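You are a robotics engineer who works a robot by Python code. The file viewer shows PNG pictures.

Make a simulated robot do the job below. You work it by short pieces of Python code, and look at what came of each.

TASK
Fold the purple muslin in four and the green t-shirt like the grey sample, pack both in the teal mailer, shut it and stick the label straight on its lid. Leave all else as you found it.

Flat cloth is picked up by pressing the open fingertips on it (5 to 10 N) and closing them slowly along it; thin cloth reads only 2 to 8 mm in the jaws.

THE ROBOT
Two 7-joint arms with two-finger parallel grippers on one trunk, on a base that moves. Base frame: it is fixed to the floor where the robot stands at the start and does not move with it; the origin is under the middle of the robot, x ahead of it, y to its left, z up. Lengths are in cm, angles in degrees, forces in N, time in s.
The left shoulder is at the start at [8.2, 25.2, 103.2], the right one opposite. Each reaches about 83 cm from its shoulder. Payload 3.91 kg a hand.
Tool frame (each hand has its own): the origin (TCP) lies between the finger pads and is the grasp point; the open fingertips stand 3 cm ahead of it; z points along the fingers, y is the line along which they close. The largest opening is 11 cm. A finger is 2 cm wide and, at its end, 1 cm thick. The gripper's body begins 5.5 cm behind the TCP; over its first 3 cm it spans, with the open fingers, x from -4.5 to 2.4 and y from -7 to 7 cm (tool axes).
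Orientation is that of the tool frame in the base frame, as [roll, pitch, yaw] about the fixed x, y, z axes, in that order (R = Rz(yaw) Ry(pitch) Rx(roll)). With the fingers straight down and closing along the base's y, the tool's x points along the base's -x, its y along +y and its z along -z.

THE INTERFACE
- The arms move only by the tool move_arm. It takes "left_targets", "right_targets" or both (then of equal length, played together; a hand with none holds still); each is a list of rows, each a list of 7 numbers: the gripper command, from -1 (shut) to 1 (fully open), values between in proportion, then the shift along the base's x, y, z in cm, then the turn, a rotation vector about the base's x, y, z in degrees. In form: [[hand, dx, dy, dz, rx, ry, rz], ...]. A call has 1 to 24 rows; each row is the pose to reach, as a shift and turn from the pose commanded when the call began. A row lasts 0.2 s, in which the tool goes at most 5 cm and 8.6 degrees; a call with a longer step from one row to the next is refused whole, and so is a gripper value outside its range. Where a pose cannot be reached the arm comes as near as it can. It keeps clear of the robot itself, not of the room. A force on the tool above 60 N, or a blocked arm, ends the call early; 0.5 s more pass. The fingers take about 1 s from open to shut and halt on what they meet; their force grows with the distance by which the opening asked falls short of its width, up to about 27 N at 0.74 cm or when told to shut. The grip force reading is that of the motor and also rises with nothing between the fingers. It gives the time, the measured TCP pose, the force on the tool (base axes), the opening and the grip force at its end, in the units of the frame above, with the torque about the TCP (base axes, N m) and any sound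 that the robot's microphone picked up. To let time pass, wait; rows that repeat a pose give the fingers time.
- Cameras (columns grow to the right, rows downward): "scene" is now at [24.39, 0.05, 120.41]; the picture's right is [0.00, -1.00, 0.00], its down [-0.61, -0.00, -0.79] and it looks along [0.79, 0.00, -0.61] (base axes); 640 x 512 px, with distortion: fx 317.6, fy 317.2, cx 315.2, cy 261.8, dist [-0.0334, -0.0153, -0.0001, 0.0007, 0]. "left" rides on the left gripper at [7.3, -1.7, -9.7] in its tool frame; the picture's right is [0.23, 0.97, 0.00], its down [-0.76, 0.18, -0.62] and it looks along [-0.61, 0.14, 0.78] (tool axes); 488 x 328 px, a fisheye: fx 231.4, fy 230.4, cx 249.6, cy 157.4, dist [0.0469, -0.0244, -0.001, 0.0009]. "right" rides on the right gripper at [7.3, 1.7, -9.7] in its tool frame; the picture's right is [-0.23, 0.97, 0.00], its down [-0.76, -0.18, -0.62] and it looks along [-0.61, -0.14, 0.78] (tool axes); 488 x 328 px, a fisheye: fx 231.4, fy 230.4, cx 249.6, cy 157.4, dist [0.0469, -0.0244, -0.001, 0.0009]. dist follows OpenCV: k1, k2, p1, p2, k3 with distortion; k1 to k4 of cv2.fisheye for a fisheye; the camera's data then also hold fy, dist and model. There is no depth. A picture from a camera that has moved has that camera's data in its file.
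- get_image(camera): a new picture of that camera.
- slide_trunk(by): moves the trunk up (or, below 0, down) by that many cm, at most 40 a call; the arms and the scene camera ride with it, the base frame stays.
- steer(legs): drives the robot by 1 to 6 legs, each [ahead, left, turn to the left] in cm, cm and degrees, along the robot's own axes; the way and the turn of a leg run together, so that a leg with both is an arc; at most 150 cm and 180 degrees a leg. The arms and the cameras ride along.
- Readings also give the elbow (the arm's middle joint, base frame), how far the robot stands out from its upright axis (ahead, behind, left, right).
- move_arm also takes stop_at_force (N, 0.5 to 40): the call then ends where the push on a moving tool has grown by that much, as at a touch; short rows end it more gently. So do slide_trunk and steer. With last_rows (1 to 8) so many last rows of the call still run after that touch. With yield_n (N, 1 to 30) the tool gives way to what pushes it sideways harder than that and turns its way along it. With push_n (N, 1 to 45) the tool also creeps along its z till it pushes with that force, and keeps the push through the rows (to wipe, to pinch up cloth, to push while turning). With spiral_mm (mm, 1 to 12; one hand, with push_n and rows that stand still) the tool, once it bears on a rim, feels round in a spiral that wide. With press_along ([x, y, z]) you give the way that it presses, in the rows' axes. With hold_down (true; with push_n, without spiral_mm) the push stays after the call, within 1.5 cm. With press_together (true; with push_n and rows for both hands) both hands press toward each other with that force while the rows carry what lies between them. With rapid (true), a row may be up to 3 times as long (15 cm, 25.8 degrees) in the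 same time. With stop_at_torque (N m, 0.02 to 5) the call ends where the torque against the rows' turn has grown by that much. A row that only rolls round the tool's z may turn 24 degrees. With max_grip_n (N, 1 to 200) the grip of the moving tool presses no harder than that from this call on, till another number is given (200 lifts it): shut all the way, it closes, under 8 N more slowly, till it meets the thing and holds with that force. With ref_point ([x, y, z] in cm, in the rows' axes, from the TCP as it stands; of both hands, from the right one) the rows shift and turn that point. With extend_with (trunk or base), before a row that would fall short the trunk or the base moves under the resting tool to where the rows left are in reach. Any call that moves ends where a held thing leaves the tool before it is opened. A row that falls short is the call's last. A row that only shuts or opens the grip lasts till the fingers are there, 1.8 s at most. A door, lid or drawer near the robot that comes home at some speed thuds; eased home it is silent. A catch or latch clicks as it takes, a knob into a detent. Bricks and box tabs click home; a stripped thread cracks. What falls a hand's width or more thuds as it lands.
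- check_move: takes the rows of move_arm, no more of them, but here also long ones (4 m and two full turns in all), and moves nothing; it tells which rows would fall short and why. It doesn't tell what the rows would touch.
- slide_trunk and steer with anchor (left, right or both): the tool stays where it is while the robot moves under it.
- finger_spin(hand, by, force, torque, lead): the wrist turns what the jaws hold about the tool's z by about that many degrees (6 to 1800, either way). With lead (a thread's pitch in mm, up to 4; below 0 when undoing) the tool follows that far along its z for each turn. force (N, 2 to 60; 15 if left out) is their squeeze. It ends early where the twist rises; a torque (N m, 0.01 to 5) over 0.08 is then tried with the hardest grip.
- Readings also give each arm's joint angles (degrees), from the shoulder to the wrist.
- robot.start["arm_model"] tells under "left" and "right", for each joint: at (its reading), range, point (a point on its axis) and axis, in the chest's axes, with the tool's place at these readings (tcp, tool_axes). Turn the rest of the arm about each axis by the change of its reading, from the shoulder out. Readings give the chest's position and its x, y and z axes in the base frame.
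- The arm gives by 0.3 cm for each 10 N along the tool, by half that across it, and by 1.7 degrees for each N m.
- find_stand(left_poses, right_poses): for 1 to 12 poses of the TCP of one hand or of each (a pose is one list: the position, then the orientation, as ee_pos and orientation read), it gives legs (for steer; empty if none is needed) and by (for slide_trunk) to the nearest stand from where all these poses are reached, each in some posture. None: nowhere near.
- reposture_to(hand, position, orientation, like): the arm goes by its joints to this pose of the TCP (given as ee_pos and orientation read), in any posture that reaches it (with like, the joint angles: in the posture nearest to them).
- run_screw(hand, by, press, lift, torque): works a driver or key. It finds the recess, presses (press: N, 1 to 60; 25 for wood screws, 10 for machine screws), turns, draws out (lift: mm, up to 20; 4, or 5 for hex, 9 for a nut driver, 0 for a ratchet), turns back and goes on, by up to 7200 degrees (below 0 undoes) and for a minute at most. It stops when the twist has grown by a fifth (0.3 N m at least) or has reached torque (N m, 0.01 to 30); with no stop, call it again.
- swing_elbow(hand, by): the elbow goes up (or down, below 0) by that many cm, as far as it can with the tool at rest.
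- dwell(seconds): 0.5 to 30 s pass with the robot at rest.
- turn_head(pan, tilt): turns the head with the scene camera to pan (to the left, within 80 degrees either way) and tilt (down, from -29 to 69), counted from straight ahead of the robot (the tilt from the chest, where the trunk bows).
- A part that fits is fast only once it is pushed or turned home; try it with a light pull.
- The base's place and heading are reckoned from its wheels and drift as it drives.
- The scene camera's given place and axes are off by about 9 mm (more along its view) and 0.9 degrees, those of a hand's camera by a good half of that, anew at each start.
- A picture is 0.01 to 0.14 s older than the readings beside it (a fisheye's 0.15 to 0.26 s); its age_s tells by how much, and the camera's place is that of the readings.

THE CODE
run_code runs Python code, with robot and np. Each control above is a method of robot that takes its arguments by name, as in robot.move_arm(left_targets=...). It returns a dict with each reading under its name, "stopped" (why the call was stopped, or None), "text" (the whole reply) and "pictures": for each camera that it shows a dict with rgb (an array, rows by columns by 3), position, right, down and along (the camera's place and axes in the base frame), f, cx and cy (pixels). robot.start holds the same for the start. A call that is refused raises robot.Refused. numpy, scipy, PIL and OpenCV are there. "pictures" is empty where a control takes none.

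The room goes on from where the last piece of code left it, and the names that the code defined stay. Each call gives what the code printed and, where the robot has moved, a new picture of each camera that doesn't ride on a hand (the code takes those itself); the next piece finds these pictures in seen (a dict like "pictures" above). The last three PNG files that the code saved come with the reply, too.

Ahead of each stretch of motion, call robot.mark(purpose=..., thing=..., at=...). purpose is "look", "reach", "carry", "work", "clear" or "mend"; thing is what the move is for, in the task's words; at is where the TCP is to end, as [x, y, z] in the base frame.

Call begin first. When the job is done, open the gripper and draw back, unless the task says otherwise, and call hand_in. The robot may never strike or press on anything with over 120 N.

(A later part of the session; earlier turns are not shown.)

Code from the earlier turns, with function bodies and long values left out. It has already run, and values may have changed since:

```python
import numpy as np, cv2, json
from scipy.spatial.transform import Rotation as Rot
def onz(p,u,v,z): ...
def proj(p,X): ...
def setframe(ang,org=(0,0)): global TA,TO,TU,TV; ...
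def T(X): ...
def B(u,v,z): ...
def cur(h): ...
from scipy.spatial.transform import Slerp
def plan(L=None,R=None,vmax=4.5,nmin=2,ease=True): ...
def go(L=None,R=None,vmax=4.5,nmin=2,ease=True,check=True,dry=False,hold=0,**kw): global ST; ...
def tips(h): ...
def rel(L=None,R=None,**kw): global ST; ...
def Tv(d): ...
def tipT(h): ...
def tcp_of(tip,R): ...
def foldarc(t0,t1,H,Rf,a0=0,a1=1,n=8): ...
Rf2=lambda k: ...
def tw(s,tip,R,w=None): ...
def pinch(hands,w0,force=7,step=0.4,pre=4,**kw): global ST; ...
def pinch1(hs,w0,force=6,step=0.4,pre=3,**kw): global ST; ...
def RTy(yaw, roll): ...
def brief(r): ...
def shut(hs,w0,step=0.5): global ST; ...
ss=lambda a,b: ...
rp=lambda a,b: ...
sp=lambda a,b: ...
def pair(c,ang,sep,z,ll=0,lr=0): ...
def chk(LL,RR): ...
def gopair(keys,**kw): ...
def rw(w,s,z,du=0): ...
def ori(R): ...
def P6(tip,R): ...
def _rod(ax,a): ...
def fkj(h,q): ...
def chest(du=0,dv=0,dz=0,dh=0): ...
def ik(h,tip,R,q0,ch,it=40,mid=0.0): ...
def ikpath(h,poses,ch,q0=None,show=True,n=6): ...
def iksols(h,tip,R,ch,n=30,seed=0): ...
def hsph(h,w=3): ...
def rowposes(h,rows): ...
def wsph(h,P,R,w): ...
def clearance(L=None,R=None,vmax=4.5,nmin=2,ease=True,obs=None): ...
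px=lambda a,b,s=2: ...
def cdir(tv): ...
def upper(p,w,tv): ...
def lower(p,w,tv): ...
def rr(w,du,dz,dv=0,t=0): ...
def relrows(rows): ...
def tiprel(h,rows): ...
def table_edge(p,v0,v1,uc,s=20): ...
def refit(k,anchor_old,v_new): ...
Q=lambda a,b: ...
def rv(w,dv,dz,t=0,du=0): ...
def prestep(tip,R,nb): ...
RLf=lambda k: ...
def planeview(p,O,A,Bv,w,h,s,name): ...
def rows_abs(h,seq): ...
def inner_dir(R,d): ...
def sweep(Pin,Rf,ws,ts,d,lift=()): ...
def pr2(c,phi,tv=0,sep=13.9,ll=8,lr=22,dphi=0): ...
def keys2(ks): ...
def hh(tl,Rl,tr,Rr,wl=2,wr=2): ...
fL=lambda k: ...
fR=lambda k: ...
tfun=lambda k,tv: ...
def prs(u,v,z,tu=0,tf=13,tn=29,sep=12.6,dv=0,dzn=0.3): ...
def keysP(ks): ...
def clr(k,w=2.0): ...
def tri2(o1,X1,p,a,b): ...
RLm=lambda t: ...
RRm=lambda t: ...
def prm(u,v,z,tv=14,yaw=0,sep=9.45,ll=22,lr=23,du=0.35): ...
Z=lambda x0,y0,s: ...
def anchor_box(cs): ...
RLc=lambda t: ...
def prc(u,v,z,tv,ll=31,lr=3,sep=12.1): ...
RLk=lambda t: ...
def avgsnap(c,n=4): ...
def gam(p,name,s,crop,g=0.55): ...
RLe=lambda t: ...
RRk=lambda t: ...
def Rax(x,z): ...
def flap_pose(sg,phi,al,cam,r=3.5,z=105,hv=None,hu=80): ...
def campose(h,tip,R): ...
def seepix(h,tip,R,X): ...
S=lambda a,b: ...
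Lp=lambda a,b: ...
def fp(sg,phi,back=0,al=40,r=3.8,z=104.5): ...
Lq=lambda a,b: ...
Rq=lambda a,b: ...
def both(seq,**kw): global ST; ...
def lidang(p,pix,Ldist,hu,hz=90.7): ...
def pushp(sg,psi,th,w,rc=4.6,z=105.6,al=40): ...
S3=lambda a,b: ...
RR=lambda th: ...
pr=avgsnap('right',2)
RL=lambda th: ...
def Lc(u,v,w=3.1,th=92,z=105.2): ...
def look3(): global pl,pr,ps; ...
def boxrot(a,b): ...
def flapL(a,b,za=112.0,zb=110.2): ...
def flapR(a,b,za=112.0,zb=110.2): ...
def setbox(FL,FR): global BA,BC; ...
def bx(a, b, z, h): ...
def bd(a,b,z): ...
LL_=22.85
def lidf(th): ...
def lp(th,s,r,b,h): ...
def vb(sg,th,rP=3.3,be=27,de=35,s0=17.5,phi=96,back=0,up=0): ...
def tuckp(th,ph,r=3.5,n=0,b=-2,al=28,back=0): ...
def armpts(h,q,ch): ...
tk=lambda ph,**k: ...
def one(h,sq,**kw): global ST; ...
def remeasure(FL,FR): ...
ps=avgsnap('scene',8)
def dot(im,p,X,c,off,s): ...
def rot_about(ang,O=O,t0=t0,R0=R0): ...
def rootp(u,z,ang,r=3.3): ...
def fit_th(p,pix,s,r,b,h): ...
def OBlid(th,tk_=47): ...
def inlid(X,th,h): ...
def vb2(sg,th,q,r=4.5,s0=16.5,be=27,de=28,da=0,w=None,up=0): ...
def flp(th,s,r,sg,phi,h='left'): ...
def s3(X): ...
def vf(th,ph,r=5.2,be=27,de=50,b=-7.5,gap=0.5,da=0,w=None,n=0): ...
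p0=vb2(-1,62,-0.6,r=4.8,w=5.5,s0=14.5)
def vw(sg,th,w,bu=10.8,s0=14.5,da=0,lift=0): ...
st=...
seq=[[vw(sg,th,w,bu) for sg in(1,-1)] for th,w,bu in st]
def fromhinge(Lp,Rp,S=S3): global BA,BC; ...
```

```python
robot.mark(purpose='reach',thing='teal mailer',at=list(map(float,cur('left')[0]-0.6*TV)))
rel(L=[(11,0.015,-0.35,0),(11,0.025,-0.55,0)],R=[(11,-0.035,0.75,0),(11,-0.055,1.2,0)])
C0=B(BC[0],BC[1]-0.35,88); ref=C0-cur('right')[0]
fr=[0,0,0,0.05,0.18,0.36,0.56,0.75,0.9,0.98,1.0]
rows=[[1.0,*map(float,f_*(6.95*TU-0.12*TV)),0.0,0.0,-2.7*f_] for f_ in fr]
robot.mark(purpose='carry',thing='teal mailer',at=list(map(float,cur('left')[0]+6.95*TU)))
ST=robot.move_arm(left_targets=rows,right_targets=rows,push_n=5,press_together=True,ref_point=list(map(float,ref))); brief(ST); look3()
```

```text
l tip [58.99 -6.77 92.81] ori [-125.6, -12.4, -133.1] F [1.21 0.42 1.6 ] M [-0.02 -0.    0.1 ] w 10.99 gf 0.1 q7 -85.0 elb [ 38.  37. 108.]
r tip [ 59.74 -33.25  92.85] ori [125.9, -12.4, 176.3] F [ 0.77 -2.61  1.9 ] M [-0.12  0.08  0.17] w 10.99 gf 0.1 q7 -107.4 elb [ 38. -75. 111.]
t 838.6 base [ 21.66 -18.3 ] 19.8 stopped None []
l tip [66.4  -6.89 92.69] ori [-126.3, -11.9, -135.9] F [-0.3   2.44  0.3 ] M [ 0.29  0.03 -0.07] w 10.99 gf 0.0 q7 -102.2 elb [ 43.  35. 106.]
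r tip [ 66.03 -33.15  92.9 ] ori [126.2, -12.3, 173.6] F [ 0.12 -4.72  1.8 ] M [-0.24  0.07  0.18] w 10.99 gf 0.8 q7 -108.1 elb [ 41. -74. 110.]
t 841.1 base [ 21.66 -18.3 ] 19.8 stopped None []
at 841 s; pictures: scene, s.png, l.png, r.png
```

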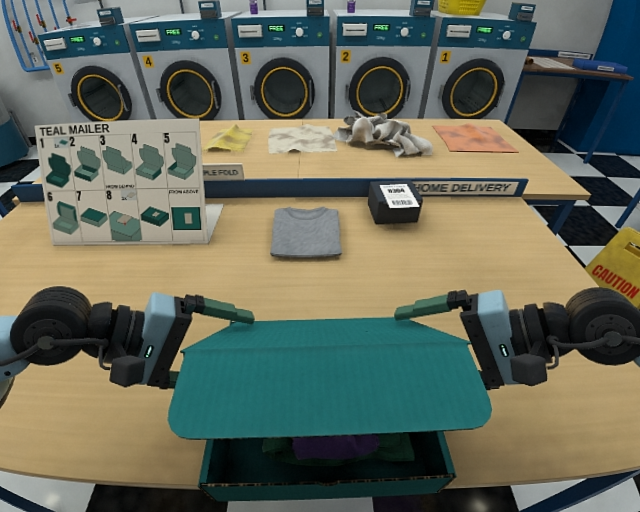

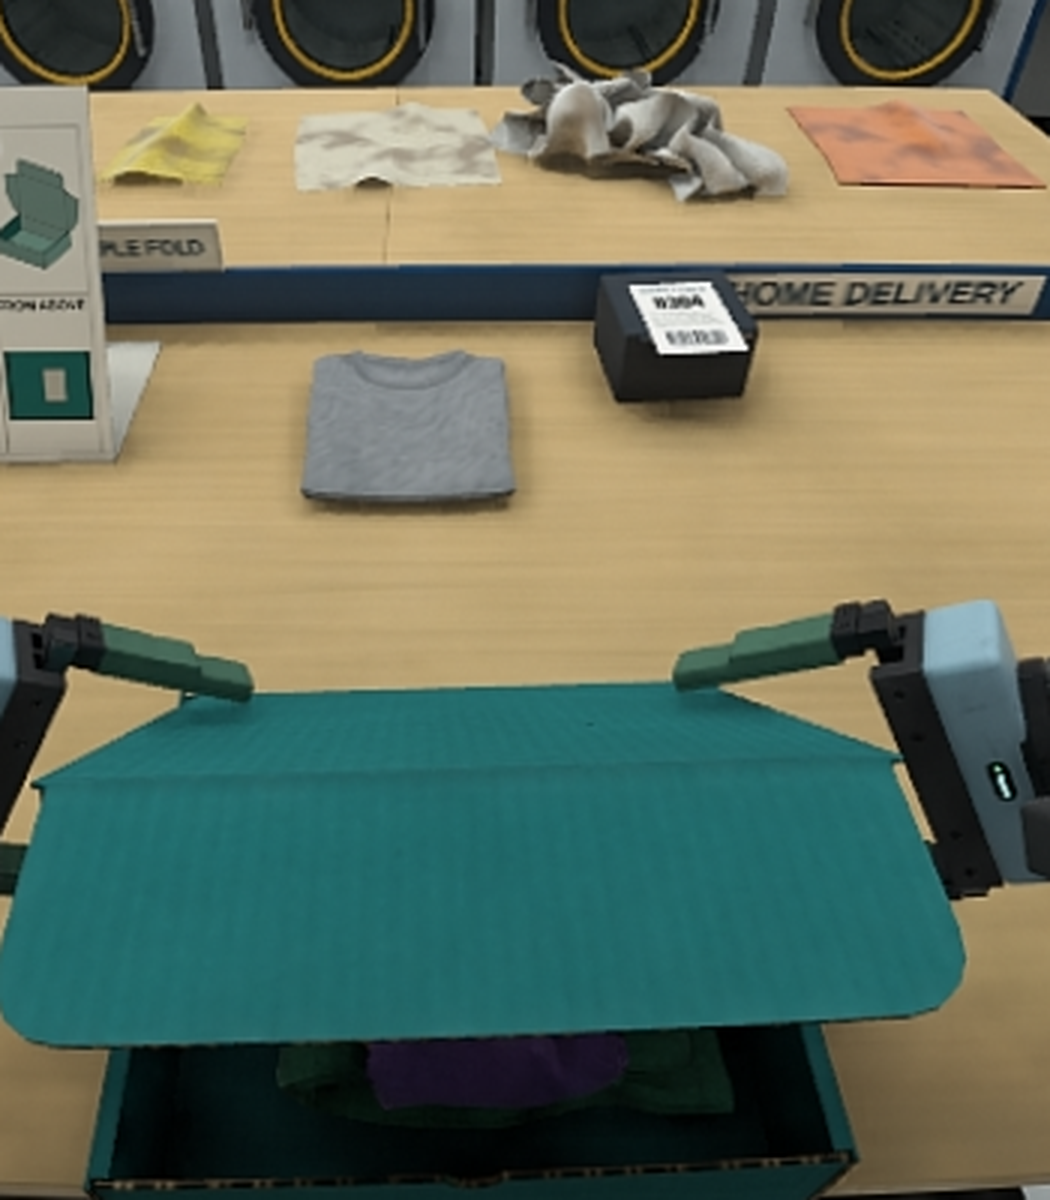

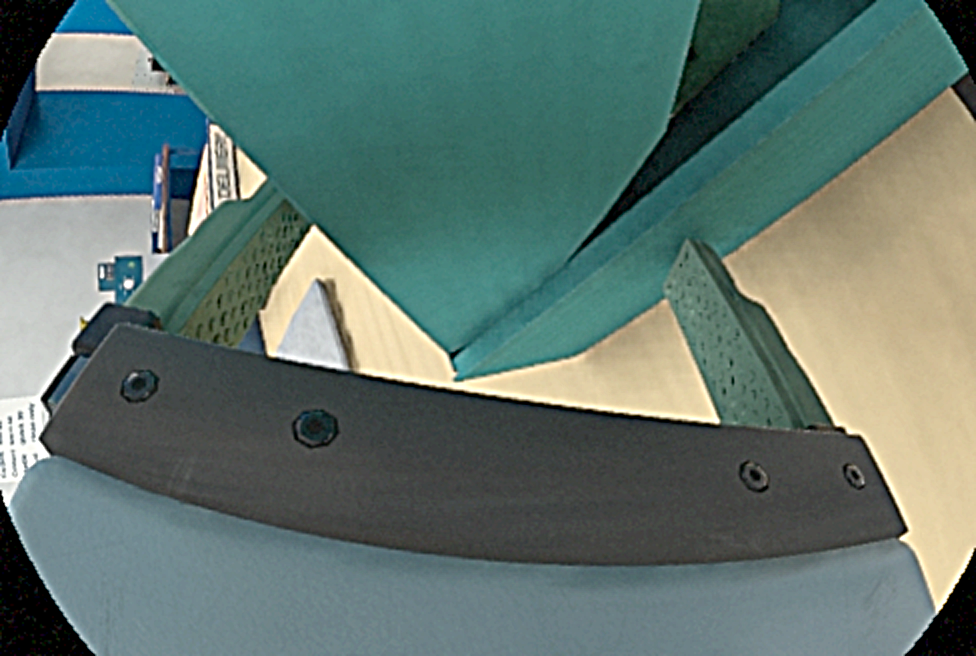

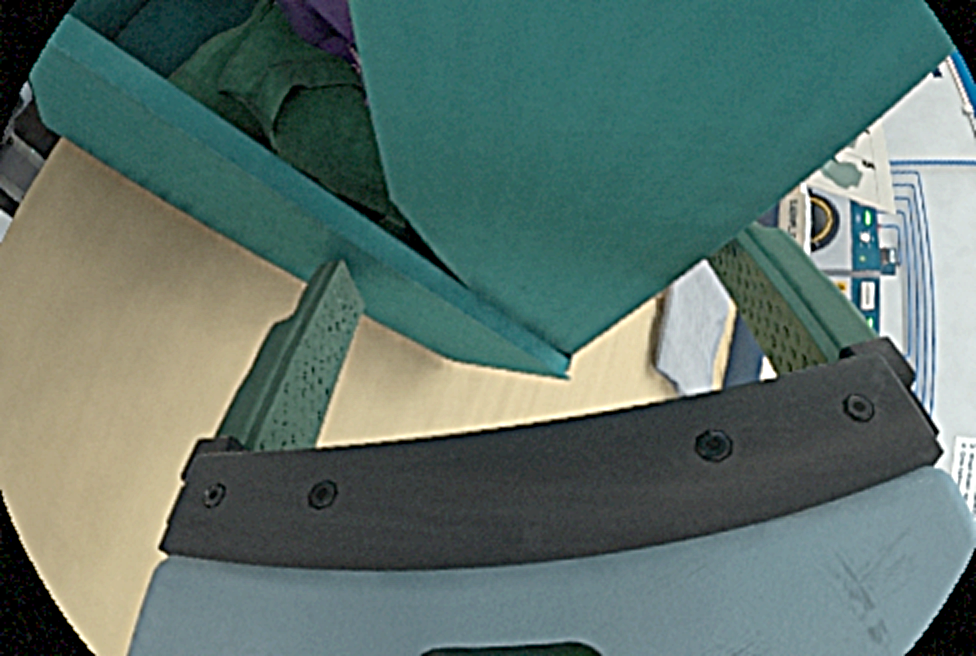

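```python
remeasure((88,1187),(857,1157))
print(fit_th(ps,np.array(S3(32,785)),22.85,0,13.9,'left'),fit_th(ps,np.array(S3(903,759)),22.85,0,-13.9,'left'))
for sg,h in((1,'left'),(-1,'right')):
    print(h,[inlid(T(x),44,h) for x in tips(h)])
print(ST['text'])
robot.mark(purpose='mend',thing='teal mailer',at=list(map(float,cur('left')[0])))
rel(L=[(11,0,-0.08,0),(11,0,-0.15,0)],R=[(11,0,0.08,0),(11,0,0.15,0)])
```

```text
[[ 49.8   -5.52  90.6 ]
 [ 50.79 -34.84  90.6 ]] width 29.33
box centre [ 61.99 -19.79] rot 1.9
(np.float64(44.4), np.float64(2.2)) (np.float64(44.6), np.float64(2.9))
left [array([ 8.57, -0.53,  9.71]), array([ 7.01, -1.55, 10.46]), array([ 5.23,  8.49, 15.02]), array([ 3.68,  7.48, 15.77])]
right [array([  6.4 ,   9.4 , -14.76]), array([  4.9 ,   8.45, -15.68]), array([ 9.36, -0.01, -9.92]), array([  7.86,  -0.96, -10.83])]
time_s: 841.1
left_ee_pos: [61.28, 15.91, 94.43]
left_orientation: [-126.3, -11.9, -135.9]
left_contact_force: [-1.1, 2.2, 0.3]
left_ft_torque: [0.26, 0.12, -0.07]
left_gripper_width: 10.99
left_finger_force: 0.0
left_joint angles: [81.1, 62.5, -68.9, 123.2, -86.2, 38.8, -102.2]
left_elbow: [26.29, 45.21, 106.3]
right_ee_pos: [71.29, -13.39, 94.63]
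right_orientation: [126.2, -12.3, 173.6]
right_contact_force: [1.7, -4.4, 1.8]
right_ft_torque: [-0.25, -0.01, 0.18]
right_gripper_width: 10.99
right_finger_force: 0.8
right_joint angles: [94.5, 69.1, -85.0, 124.3, -77.4, 31.6, -108.1]
right_elbow: [61.59, -57.59, 110.4]
left joints allow a turn about the tool's z of: [70.0, -270.0]
right joints allow a turn about the tool's z of: [340.0, -60.0]
trunk travel left (down, up): [-41.5, 9.9]
robot x, y, heading: [24.4, -11.88, 19.8]
stands out: [48.0, 28.0, 60.0, 62.0]
chest position: [28.2, -10.88, 116.23]
chest axes: [[0.8518, 0.3062, -0.425], [-0.3383, 0.9411, 0.0], [0.3999, 0.1437, 0.9052]]
head pan, tilt: [-0.1, 42.0]
l tip [66.55 -6.91 92.68] ori [-126.6, -11.8, -135.8] F [-0.48  5.8   0.3 ] M [ 0.46  0.05 -0.16] w 10.99 gf 0.1 q7 -102.0 elb [ 43.  35. 106.]
r tip [ 66.06 -33.09  92.81] ori [126.4, -12.1, 173.5] F [ 0.24 -7.94  2.  ] M [-0.43  0.07  0.26] w 10.99 gf 1.3 q7 -107.7 elb [ 41. -74. 110.]
t 841.8 base [ 21.66 -18.3 ] 19.8 stopped None []
at 842 s; pictures: scene
```

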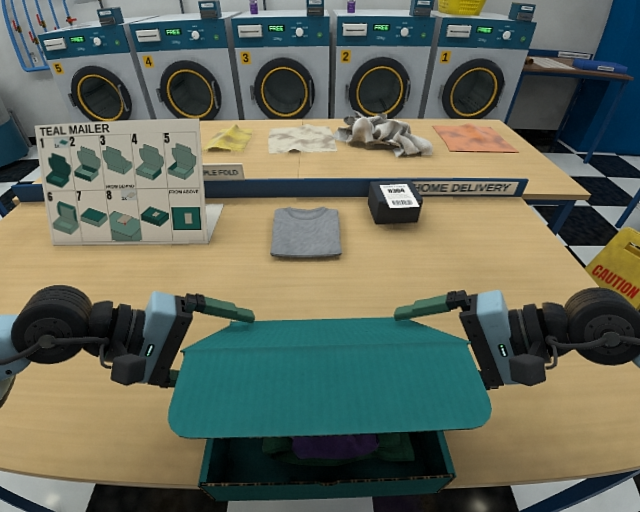

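```python
fr=[0.06,0.2,0.4,0.6,0.8,0.94,1.0]
robot.mark(purpose='carry',thing='teal mailer',at=list(map(float,cur('left')[0]+7.0*TU)))
rel(L=[(11,7.0*f_,0.05*f_,0) for f_ in fr],R=[(11,6.0*f_,0.15*f_,0) for f_ in fr]); look3()
```

```text
l tip [73.49 -6.86 92.71] ori [-126.6, -11.7, -135.9] F [-0.27  6.68  0.6 ] M [ 0.49  0.04 -0.18] w 10.99 gf 0.1 q7 -111.5 elb [ 46.  32. 105.]
r tip [ 72.   -33.02  92.8 ] ori [126.6, -12.2, 173.6] F [-0.09 -8.57  1.6 ] M [-0.4   0.14  0.32] w 10.99 gf 0.5 q7 -115.1 elb [ 45. -72. 109.]
t 843.6 base [ 21.66 -18.3 ] 19.8 stopped None []
at 844 s; pictures: scene, s.png, l.png, r.png
```

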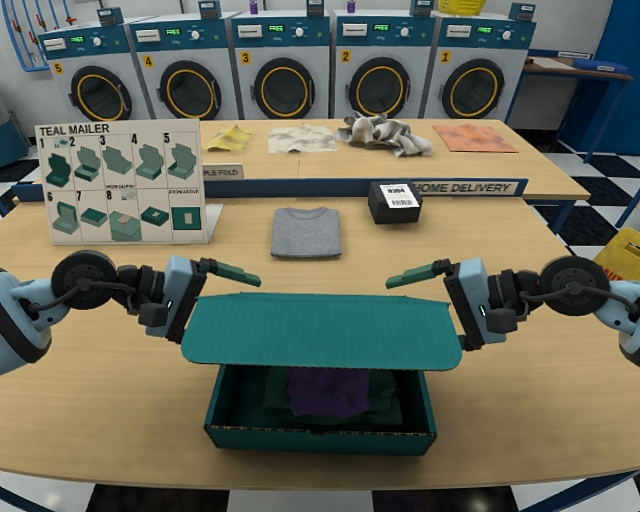

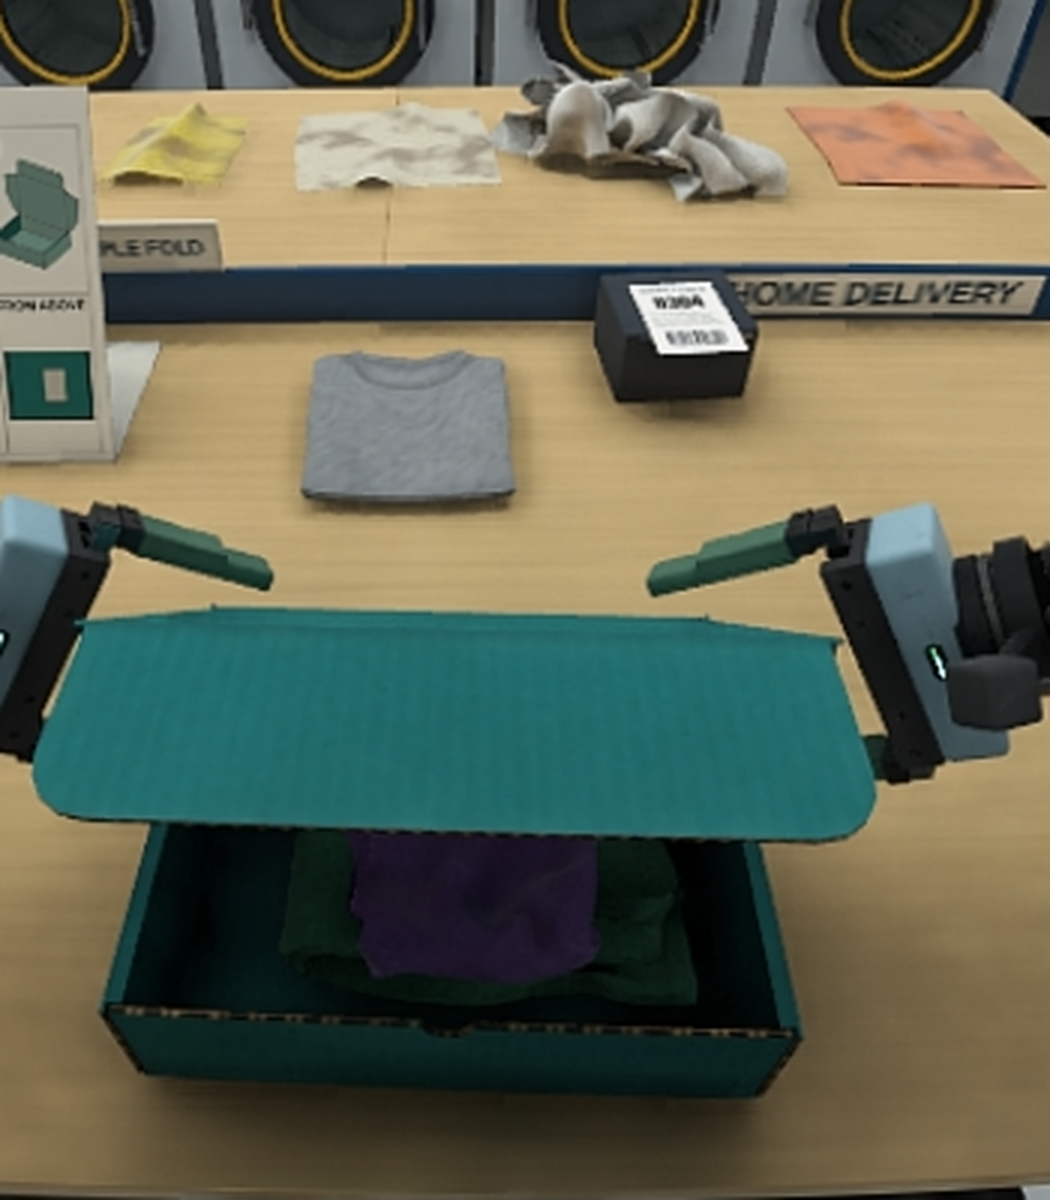

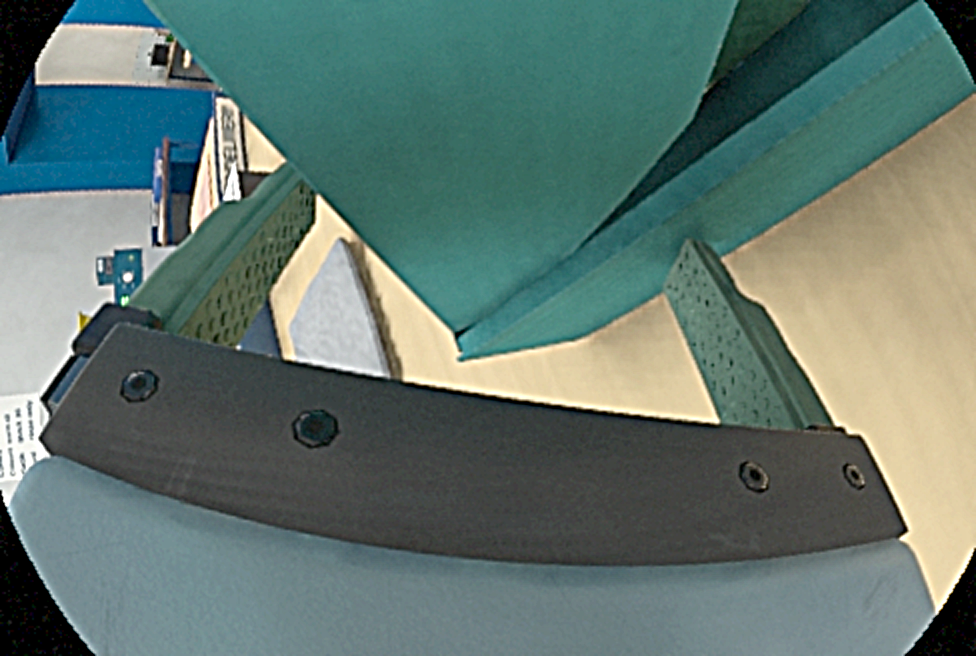

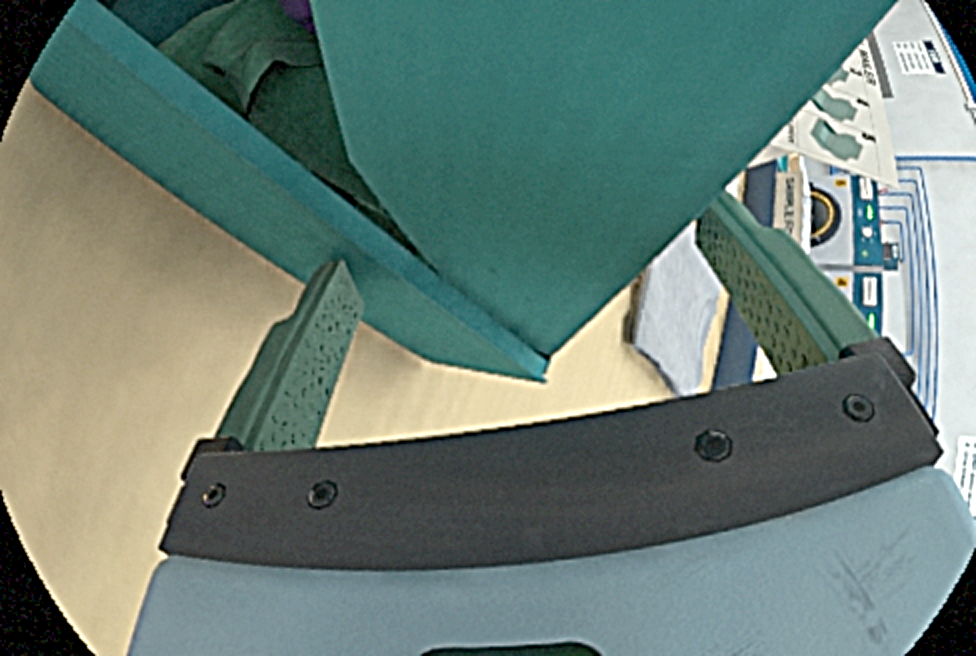

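```python
remeasure((103,1007),(802,1035)); fromhinge((212,605),(708,617)); remeasure((103,1007),(802,1035))
print(fit_th(ps,np.array(S3(78,623)),22.85,0,13.9,'left'),fit_th(ps,np.array(S3(841,641)),22.85,0,-13.9,'left'))
TH=45
for ph in (40,44,48,52): print(ph,s3(lp(TH,LL_,0,10,'left')+7.6*lidf(TH+ph)[0]),s3(lp(TH,LL_,0,-10,'left')+7.6*lidf(TH+ph)[0]))
for sg,h in((1,'left'),(-1,'right')):
    print(h,[inlid(T(x),45,h) for x in tips(h)])
```

```text
[[ 56.44  -4.5   90.6 ]
 [ 55.31 -33.86  90.6 ]] width 29.39
box centre [ 67.57 -19.63] rot -2.2
[[ 79.44  -5.22  90.7 ]
 [ 78.39 -34.57  90.7 ]] width 29.38
box centre [ 67.47 -19.48] rot -2.1
[[ 56.44  -4.5   90.6 ]
 [ 55.31 -33.86  90.6 ]] width 29.39
box centre [ 67.57 -19.63] rot -2.2
(np.float64(44.4), np.float64(2.7)) (np.float64(44.2), np.float64(3.6))
40 [109. 812.] [793. 835.]
44 [113. 822.] [789. 845.]
48 [118. 831.] [784. 854.]
52 [122. 838.] [779. 861.]
left [array([ 7.99, -1.24, 10.02]), array([ 6.47, -2.19, 10.9 ]), array([ 5.09,  8.08, 15.08]), array([ 3.57,  7.12, 15.95])]
right [array([  5.48,   8.31, -14.74]), array([  3.92,   7.34, -15.53]), array([ 8.5 , -0.87, -9.5 ]), array([  6.94,  -1.83, -10.29])]
at 844 s; pictures: none, as the robot has not moved
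```

```python
def vf(th,ph,r=5.1,be=40,de=55,b=-8,w=7.2,n=0,da=0):
    S_,Rn=lidf(th); Lf=bd(0,1,0); bb=np.radians(be); d=np.radians(de); e,nn=lidf(th+ph)
    z0=np.sin(bb)*Rn-np.cos(bb)*S_; y=np.cos(bb)*Rn+np.sin(bb)*S_; z=np.cos(d)*z0+np.sin(d)*Lf; x=np.cos(d)*Lf-np.sin(d)*z0
    P=lp(th,LL_,0,b,'right')+r*e-(0.2+n)*nn+bd(da,0,0)
    return P-w/2*y+1.0*x,Rax(x,z),w
def bstop(gap,b=-4,z=86.3,le=14,ro=15):
    l,r=np.radians([le,ro]); zz=bd(-np.sin(l),-np.cos(l)*np.sin(r),-np.cos(l)*np.cos(r)); x=bd(-np.cos(l),np.sin(l)*np.sin(r),np.sin(l)*np.cos(r))
    return bx(11.7+gap+np.cos(l),b,z,'left'),Rax(x,zz),11
def boxpts(th,ph,h):
    P=[]
    for b in np.linspace(-14.8,14.8,31):
        for z in np.linspace(82,90.6,9): P+= [bx(11.7,b,z,h),bx(-11.7,b,z,h)]
    for a in np.linspace(-11.7,11.7,24):
        for z in np.linspace(82,90.6,9): P+= [bx(a,14.8,z,h),bx(a,-14.8,z,h)]
    for b in np.linspace(-14,14,29):
        for s in np.linspace(0,22.85,24): P.append(lp(th,s,0,b,h))
        for r in np.linspace(0,7.6,9): P.append(lp(th,LL_,0,b,h)+r*lidf(th+ph)[0])
    for s in np.linspace(1,21,21):
        for r in np.linspace(0,7.35,8): P+=[lp(th,s,r,13.9,h),lp(th,s,r,-13.9,h)]
    return np.array(P)
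from scipy.spatial import cKDTree
def boxclear(L,R,th,ph,vmax=4.5):
    a,w,n=plan(L,R,vmax,2,True)
    for h in('left','right'):
        if h+'_targets' not in a: continue
        kd=cKDTree(boxpts(th,ph,h)); out=[];tb=[]
        for P_,R_,w_ in rowposes(h,a[h+'_targets']):
            A,ra=wsph(h,P_,R_,w_); out.append((kd.query(A)[0]-ra).min()); tb.append((A[:,2]-ra).min()-82)
        print(h,n,np.round(out,1),'table',np.round(min(tb),1))
TH=44.3
tl,Rl=tipT('left'),cur('left')[1]; tr,Rr_=tipT('right'),cur('right')[1]
b1=bstop(2.5,b=-2,z=87.5); b2=bstop(-0.1)
def mixR(R0,R1,f_): return Slerp([0,1],Rot.from_matrix([R0,R1]))(f_).as_matrix()
L=[tw(0.12,tl+[1.5,1.8,0.3],Rl,11),tw(0.42,tl+[11,2,2.0],mixR(Rl,b2[1],0.35),11),tw(0.62,np.array([84.5,-11.5,91.5]),mixR(Rl,b2[1],0.75),11),tw(0.84,b1[0],b2[1],11),tw(1,*b2)]
p1=vf(TH,45,n=3,b=-13); p2=vf(TH,45,n=0.6)
R=[tw(0.14,tr+[-0.5,-3,0.6],Rr_,11),tw(0.38,tr+[-6,-8,6],mixR(Rr_,p2[1],0.25),9.5),tw(0.62,np.array([59,-39.5,108]),mixR(Rr_,p2[1],0.7),7.2),tw(0.82,p1[0],p2[1],7.2),tw(1,*p2)]
print(p1[0],p2[0],b2[0]); boxclear(L,R,TH,45); go(L,R,dry=True)
ch=chest()
ikpath('left',[(b2[0],b2[1])],ch); ikpath('right',[p2[:2]]+[vf(a_,b_)[:2] for a_,b_ in((54,70),(64,104),(74,104))],ch)
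```

```text
[ 61.2  -32.52 111.4 ] [ 61.37 -27.52 109.  ] [ 79.97 -24.11  86.3 ]
left 22 [ 1.1  1.6  2.1  2.5  2.7  3.1  3.5  3.9  4.4  5.2  4.4  3.1  3.1  3.2  3.   2.8  2.4  1.9  1.5  1.   0.4 -0. ] table 2.6
right 22 [0.9 1.1 1.2 1.2 1.3 1.3 2.2 3.6 4.6 4.9 5.  5.1 5.3 4.1 3.  3.2 3.2 2.9 2.5 2.1 1.5 0.9] table 5.7
CHECK n= 22 left hand would fall short: row 16, 17, 18, 19, 20, 21 (row 16: the arm is stretched; short by 2.4 cm and 3.0 degrees; another posture of the arm reaches the last pose; with extend_with the robot looks for a place from which the rows are in reach)
  l [ 80. -24.  86.] [ 106.  -14.  -83.   21.  -82.   89. -151.] err 0.0 elb [ 59.  -4. 110.]
  r [ 61. -28. 109.] [118.  63. -81. 129. -61.  46. -30.] err 0.0 elb [ 45. -72. 117.]
  r [ 59. -27. 103.] [112.  68. -87. 139. -80.  35. -29.] err 0.0 elb [ 43. -73. 115.]
  r [ 60. -27.  98.] [ 105.   68.  -93.  140. -103.   27.  -27.] err 0.0 elb [ 42. -74. 113.]
  r [ 59. -27.  95.] [  94.   69.  -92.  142. -130.   22.  -19.] err 0.4 elb [ 41. -74. 110.]
at 844 s; pictures: scene
```

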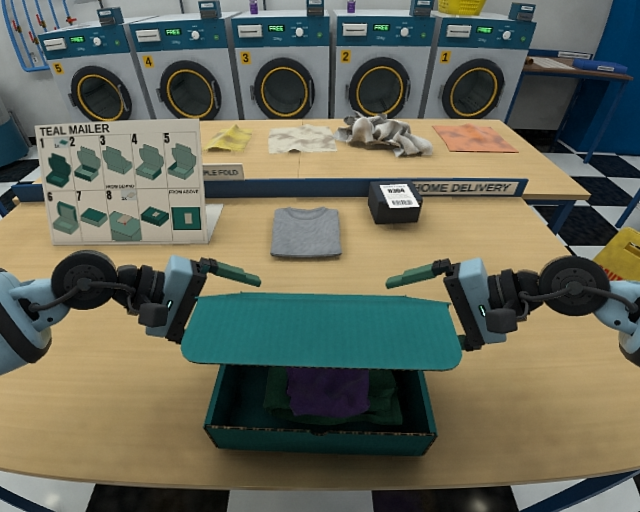

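```python
for le,ro,b in((12,22,-3),(10,25,-3),(14,27,-3.5)):
    b1=bstop(1.4,b=b+2.5,z=88,le=le,ro=ro); b2=bstop(-0.1,b=b,z=86.6,le=le,ro=ro)
    L=[tw(0.12,tl+[1.5,1.8,0.3],Rl,11),tw(0.42,tl+[9,2,2.0],mixR(Rl,b2[1],0.35),11),tw(0.62,np.array([82.5,-10.5,91.5]),mixR(Rl,b2[1],0.75),11),tw(0.84,b1[0],b2[1],11),tw(1,*b2)]
    print(le,ro,b); boxclear(L,None,TH,45); go(L,None,dry=True); ikpath('left',[(b2[0],b2[1])],ch)
for be,de,b in((40,62,-8),(46,60,-8),(46,66,-8)):
    print(be,de,b); ikpath('right',[vf(a_,b_,be=be,de=de,b=b)[:2] for a_,b_ in((44,45),(54,70),(64,104),(74,104))],ch)
```

```text
12 22 -3
left 18 [ 1.2  1.9  2.4  2.7  3.   3.5  3.9  4.4  3.7  1.5  1.2  1.4  1.5  1.3  1.1  0.7  0.3 -0. ] table 2.2
CHECK n= 18 every row is in reach
  l [ 80. -23.  87.] [ 103.   -2.  -81.   40.  -80.   83. -146.] err 0.0 elb [ 60.   3. 109.]
10 25 -3
left 17 [1.3 2.  2.4 2.7 3.1 3.6 4.  4.3 2.5 1.1 1.3 1.5 1.4 1.1 0.7 0.4 0.1] table 1.9
CHECK n= 17 every row is in reach
  l [ 80. -23.  87.] [ 102.    2.  -80.   46.  -81.   80. -144.] err 0.0 elb [ 60.   5. 108.]
14 27 -3.5
left 18 [1.2 1.9 2.4 2.7 3.  3.4 3.8 4.3 3.5 1.5 1.3 1.4 1.4 1.5 1.1 0.7 0.5 0.1] table 1.6
CHECK n= 18 every row is in reach
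  l [ 80. -24.  87.] [ 102.   -2.  -79.   36.  -77.   84. -151.] err 0.0 elb [ 60.   2. 108.]
40 62 -8
  r [ 61. -28. 109.] [113.  66. -80. 129. -55.  40. -40.] err 0.0 elb [ 44. -73. 115.]
  r [ 59. -28. 103.] [107.  70. -86. 137. -70.  29. -43.] err 0.0 elb [ 42. -74. 114.]
  r [ 60. -28.  98.] [101.  70. -92. 137. -85.  20. -48.] err 0.0 elb [ 41. -74. 112.]
  r [ 59. -28.  95.] [  92.   71.  -93.  139. -113.   13.  -39.] err 0.0 elb [ 40. -74. 110.]
46 60 -8
  r [ 62. -28. 108.] [114.  64. -81. 127. -53.  44. -36.] err 0.0 elb [ 45. -72. 115.]
  r [ 60. -28. 103.] [109.  68. -86. 135. -67.  33. -40.] err 0.0 elb [ 42. -74. 114.]
  r [ 60. -28.  98.] [103.  69. -92. 136. -82.  24. -44.] err 0.0 elb [ 42. -74. 112.]
  r [ 59. -28.  94.] [  96.   69.  -95.  138. -107.   16.  -37.] err 0.0 elb [ 41. -74. 110.]
46 66 -8
  r [ 62. -28. 108.] [110.  66. -80. 127. -47.  40. -44.] err 0.0 elb [ 44. -73. 114.]
  r [ 59. -28. 103.] [103.  70. -84. 134. -58.  30. -52.] err 0.0 elb [ 41. -74. 113.]
  r [ 60. -28.  98.] [ 96.  69. -88. 133. -65.  22. -64.] err 0.0 elb [ 41. -74. 111.]
  r [ 59. -28.  94.] [ 91.  70. -92. 135. -75.  13. -71.] err 0.0 elb [ 40. -74. 109.]
at 844 s; pictures: scene
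```

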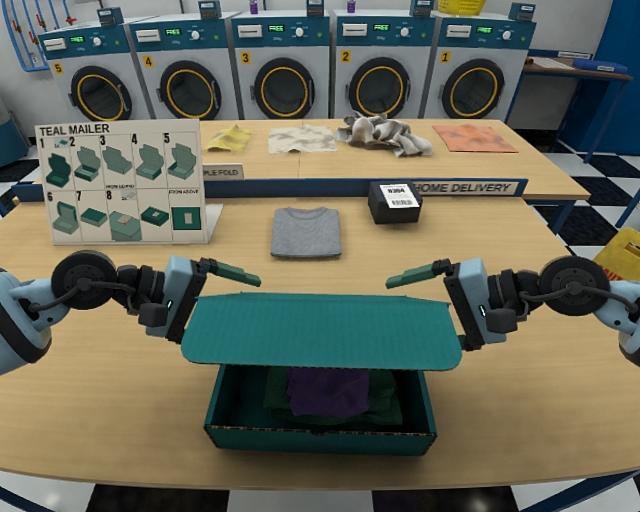

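```python
VF=dict(be=46,de=62,b=-8.5,w=7.9)
b1=bstop(1.7,b=-0.8,z=88,le=13,ro=24); b2=bstop(-0.1,b=-3.3,z=86.6,le=13,ro=24)
L=[tw(0.12,tl+[1.5,1.8,0.3],Rl,11),tw(0.42,tl+[9.5,2,2.0],mixR(Rl,b2[1],0.35),11),tw(0.62,np.array([83.2,-10.5,91.5]),mixR(Rl,b2[1],0.75),11),tw(0.84,b1[0],b2[1],11),tw(1,*b2)]
p1=vf(TH,45,**{**VF,'n':2.2,'b':-16})
R=[tw(0.14,tr+[-0.5,-3,0.6],Rr_,11),tw(0.45,tr+[-5.5,-7.5,6.5],mixR(Rr_,p1[1],0.3),9.5),tw(0.76,np.array([61.5,-39,108]),mixR(Rr_,p1[1],0.8),7.9),tw(1,*p1)]
boxclear(L,R,TH,45)
robot.mark(purpose='reach',thing='teal mailer tuck flap',at=list(map(float,B(*p1[0]))))
go(L,R,vmax=4.0); look3()
```

```text
left 21 [1.1 1.7 2.2 2.5 2.8 3.1 3.5 3.8 4.2 4.4 3.  1.8 1.9 2.  1.9 1.7 1.4 1.  0.6 0.4 0. ] table 2.0
right 21 [0.9 1.1 1.2 1.3 1.3 1.4 2.1 3.2 4.2 4.8 5.2 5.5 5.6 5.3 4.8 4.5 4.3 3.9 3.7 3.5 3.3] table 5.7
rows 21
l tip [ 80.07 -23.59  86.6 ] ori [-154.9, -12.3, -167.8] F [0.76 0.05 0.1 ] M [ 0.02 -0.02 -0.04] w 10.99 gf 0.1 q7 -148.3 elb [ 60.   2. 108.]
r tip [ 61.55 -35.31 110.3 ] ori [-177.0, -61.9, 104.1] F [ 0.31 -1.81  2.4 ] M [-0.16  0.    0.05] w 7.77 gf 0.0 q7 -49.3 elb [ 39. -75. 115.]
t 848.1 base [ 21.66 -18.3 ] 19.8 stopped None []
at 848 s; pictures: scene, s.png, l.png, r.png
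```

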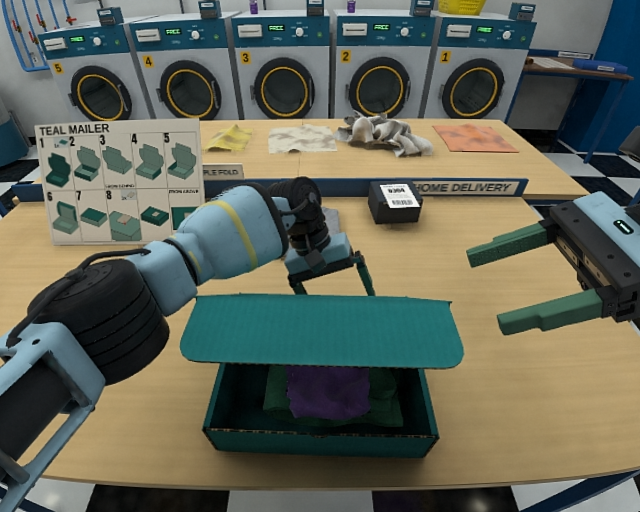

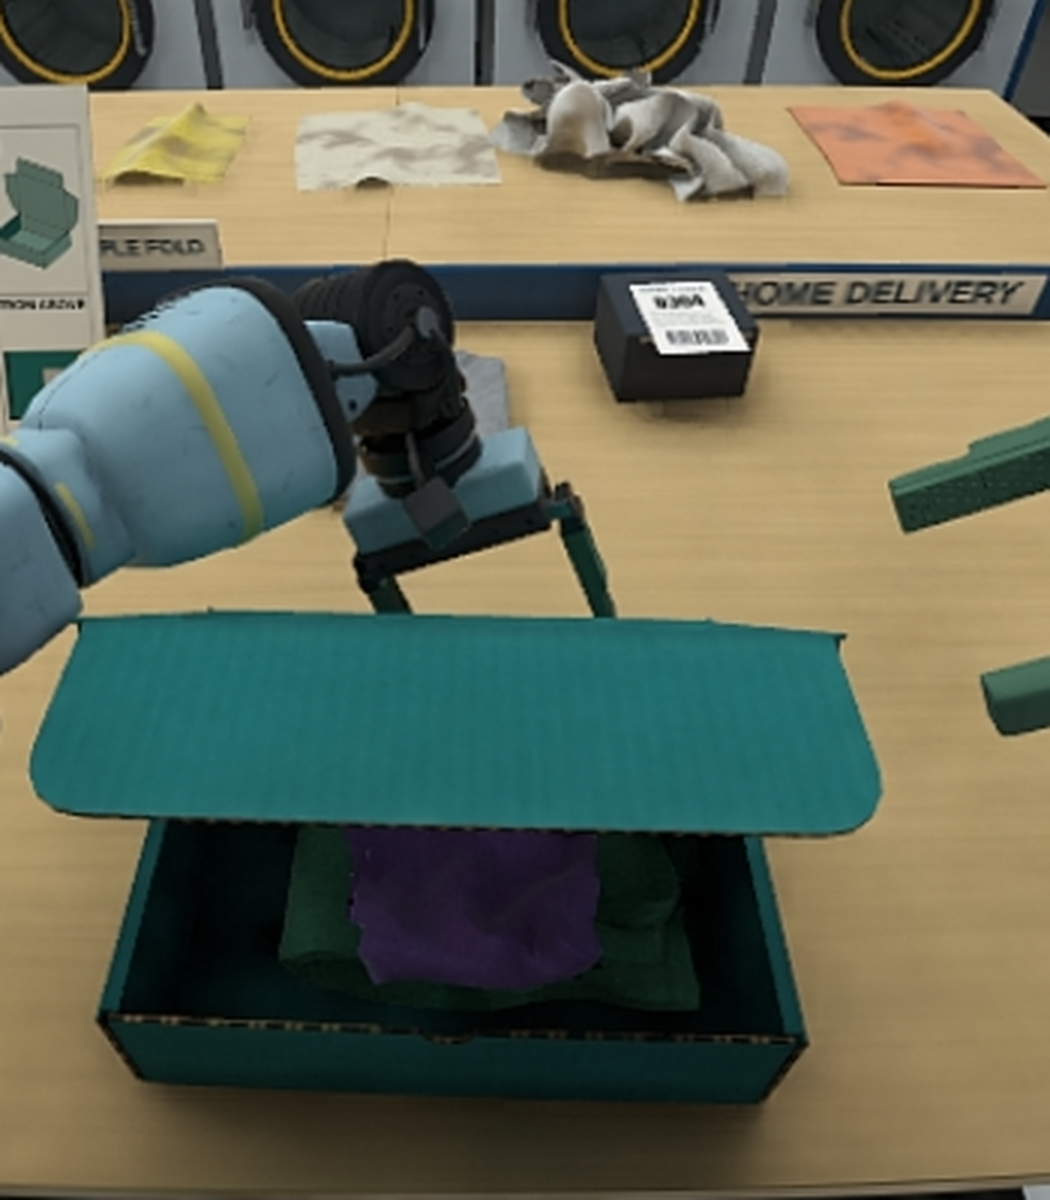

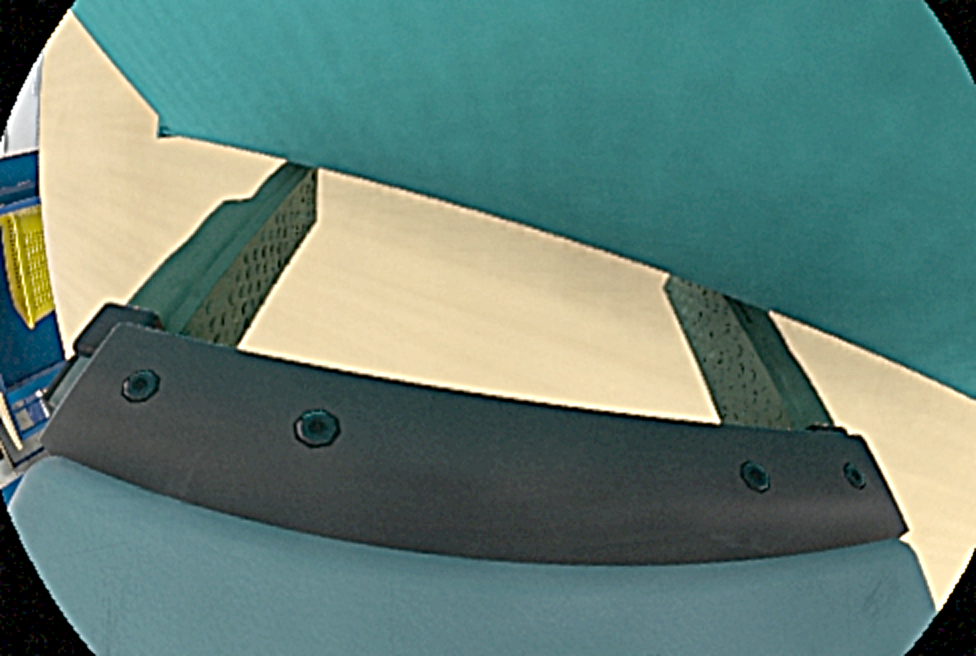

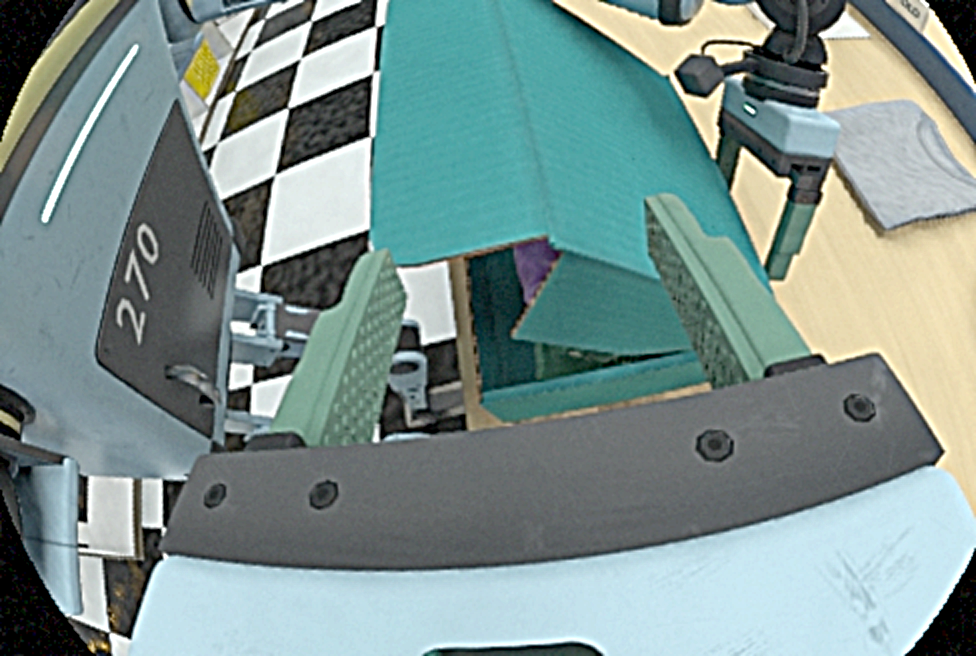

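```python
remeasure((98,1017),(807,1043))
print(fit_th(ps,np.array(S3(75,619)),22.85,0,13.9,'left'),fit_th(ps,np.array(S3(847,635)),22.85,0,-13.9,'left'))
TH=43.3
from PIL import Image, ImageDraw
def ovl(p,name,th,ph,h,s=2,crop=None,g=0.6):
    im=(255*(p['rgb']/255.)**g).astype(np.uint8); I=Image.fromarray(im); crop=crop or (0,0,im.shape[1],im.shape[0]); I=I.crop(crop).resize(((crop[2]-crop[0])*s,(crop[3]-crop[1])*s),Image.BICUBIC); d=ImageDraw.Draw(I)
    e=lidf(th+ph)[0]; segs=[(lp(th,LL_,0,-13.9,h),lp(th,LL_,0,13.9,h)),(lp(th,0,0,-13.9,h),lp(th,LL_,0,-13.9,h)),(lp(th,LL_,0,-13.4,h),lp(th,LL_,0,-13.4,h)+7.6*e),(lp(th,LL_,0,-13.4,h)+7.6*e,lp(th,LL_,0,13.4,h)+7.6*e),(bx(-11.7,-14.7,90.6,h),bx(-11.7,14.7,90.6,h)),(bx(-11.7,-14.7,90.6,h),bx(11.7,-14.7,90.6,h))]
    for a_,b_ in segs:
        for t in np.linspace(0,1,15):
            q=(proj(p,B(*(a_+(b_-a_)*t)))[0]+0.5-crop[:2])*s; d.ellipse([q[0]-1.5,q[1]-1.5,q[0]+1.5,q[1]+1.5],fill='red')
    I.save(name)
ovl(pr,'r.png',TH,45,'right',3,(120,0,440,240)); ovl(ps,'s.png',TH,45,'left',3,(160,270,500,480))
for ph in (42,45,48): print(ph,s3(lp(TH,LL_,0,10,'left')+7.6*lidf(TH+ph)[0]),s3(lp(TH,LL_,0,-10,'left')+7.6*lidf(TH+ph)[0]))
```

```text
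[[ 56.05  -4.4   90.6 ]
 [ 55.02 -33.96  90.6 ]] width 29.58
box centre [ 67.23 -19.59] rot -2.0
(np.float64(43.2), np.float64(3.0)) (np.float64(43.0), np.float64(2.6))
42 [106. 801.] [797. 822.]
45 [110. 809.] [794. 830.]
48 [113. 816.] [790. 837.]
at 848 s; pictures: r.png, s.png
```

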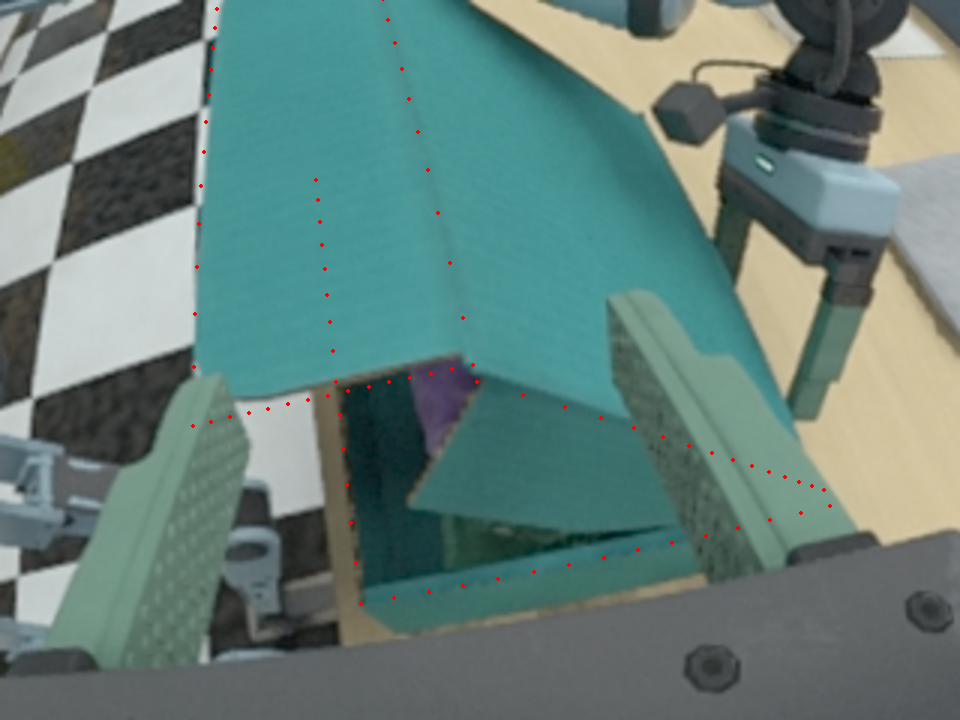

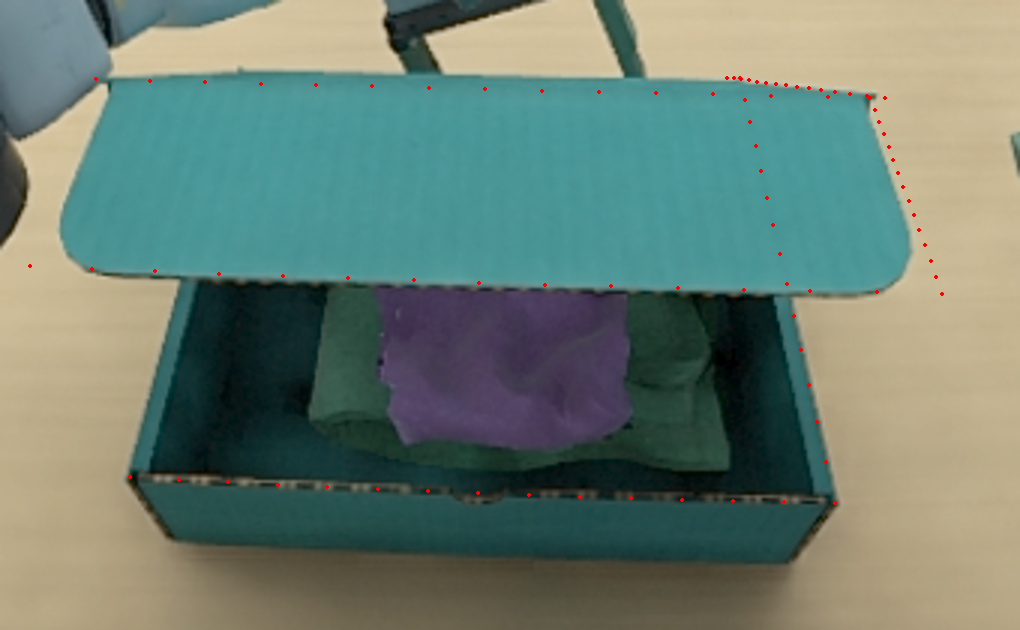

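```python
def V(th,ph,**k): return vf(th,ph,**{**VF,**k})
robot.mark(purpose='reach',thing='teal mailer tuck flap',at=list(map(float,B(*V(TH,45)[0]))))
one('right',[V(TH,45,n=2,b=-14.5),V(TH,45,n=1.5,b=-11.8),V(TH,45,n=0.9,b=-9.5),V(TH,45,n=0.3,b=-8.5)])
path=[(45,48),(47.5,53),(50,59),(52.5,65),(55,72),(57.5,79),(59.5,86),(61.5,92),(63,97),(64,101)]
robot.mark(purpose='work',thing='teal mailer tuck flap',at=list(map(float,B(*V(64,101)[0]))))
one('right',[V(*p_) for p_ in path],stop_at_force=12); look3(); ovl(pr,'r.png',64,101,'right',3,(120,0,440,240))
```

```text
l tip [ 80.05 -23.63  86.68] ori [-154.9, -12.3, -167.9] F [ 0.69 -0.14  0.2 ] M [ 0.04  0.04 -0.05] w 10.99 gf 0.0 q7 -148.1 elb [ 60.   2. 108.]
r tip [ 61.81 -28.18 108.64] ori [-174.4, -61.8, 102.2] F [ 0.36 -2.25  2.4 ] M [-0.14  0.01  0.07] w 7.77 gf 0.0 q7 -38.2 elb [ 44. -73. 115.]
t 849.5 base [ 21.66 -18.3 ] 19.8 stopped None []
l tip [ 80.1  -23.59  86.67] ori [-154.9, -12.2, -167.8] F [ 2.84 -0.38  0.  ] M [ 0.05 -0.02 -0.04] w 10.99 gf 0.1 q7 -148.2 elb [ 60.   2. 108.]
r tip [ 59.81 -27.98  97.95] ori [146.1, -57.6, 137.7] F [-2.82 -1.65  4.4 ] M [-0.11  0.23  0.21] w 7.84 gf 1.0 q7 -53.0 elb [ 41. -74. 111.]
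t 854.5 base [ 21.66 -18.3 ] 19.8 stopped None []
at 855 s; pictures: scene, s.png, l.png, r.png
```

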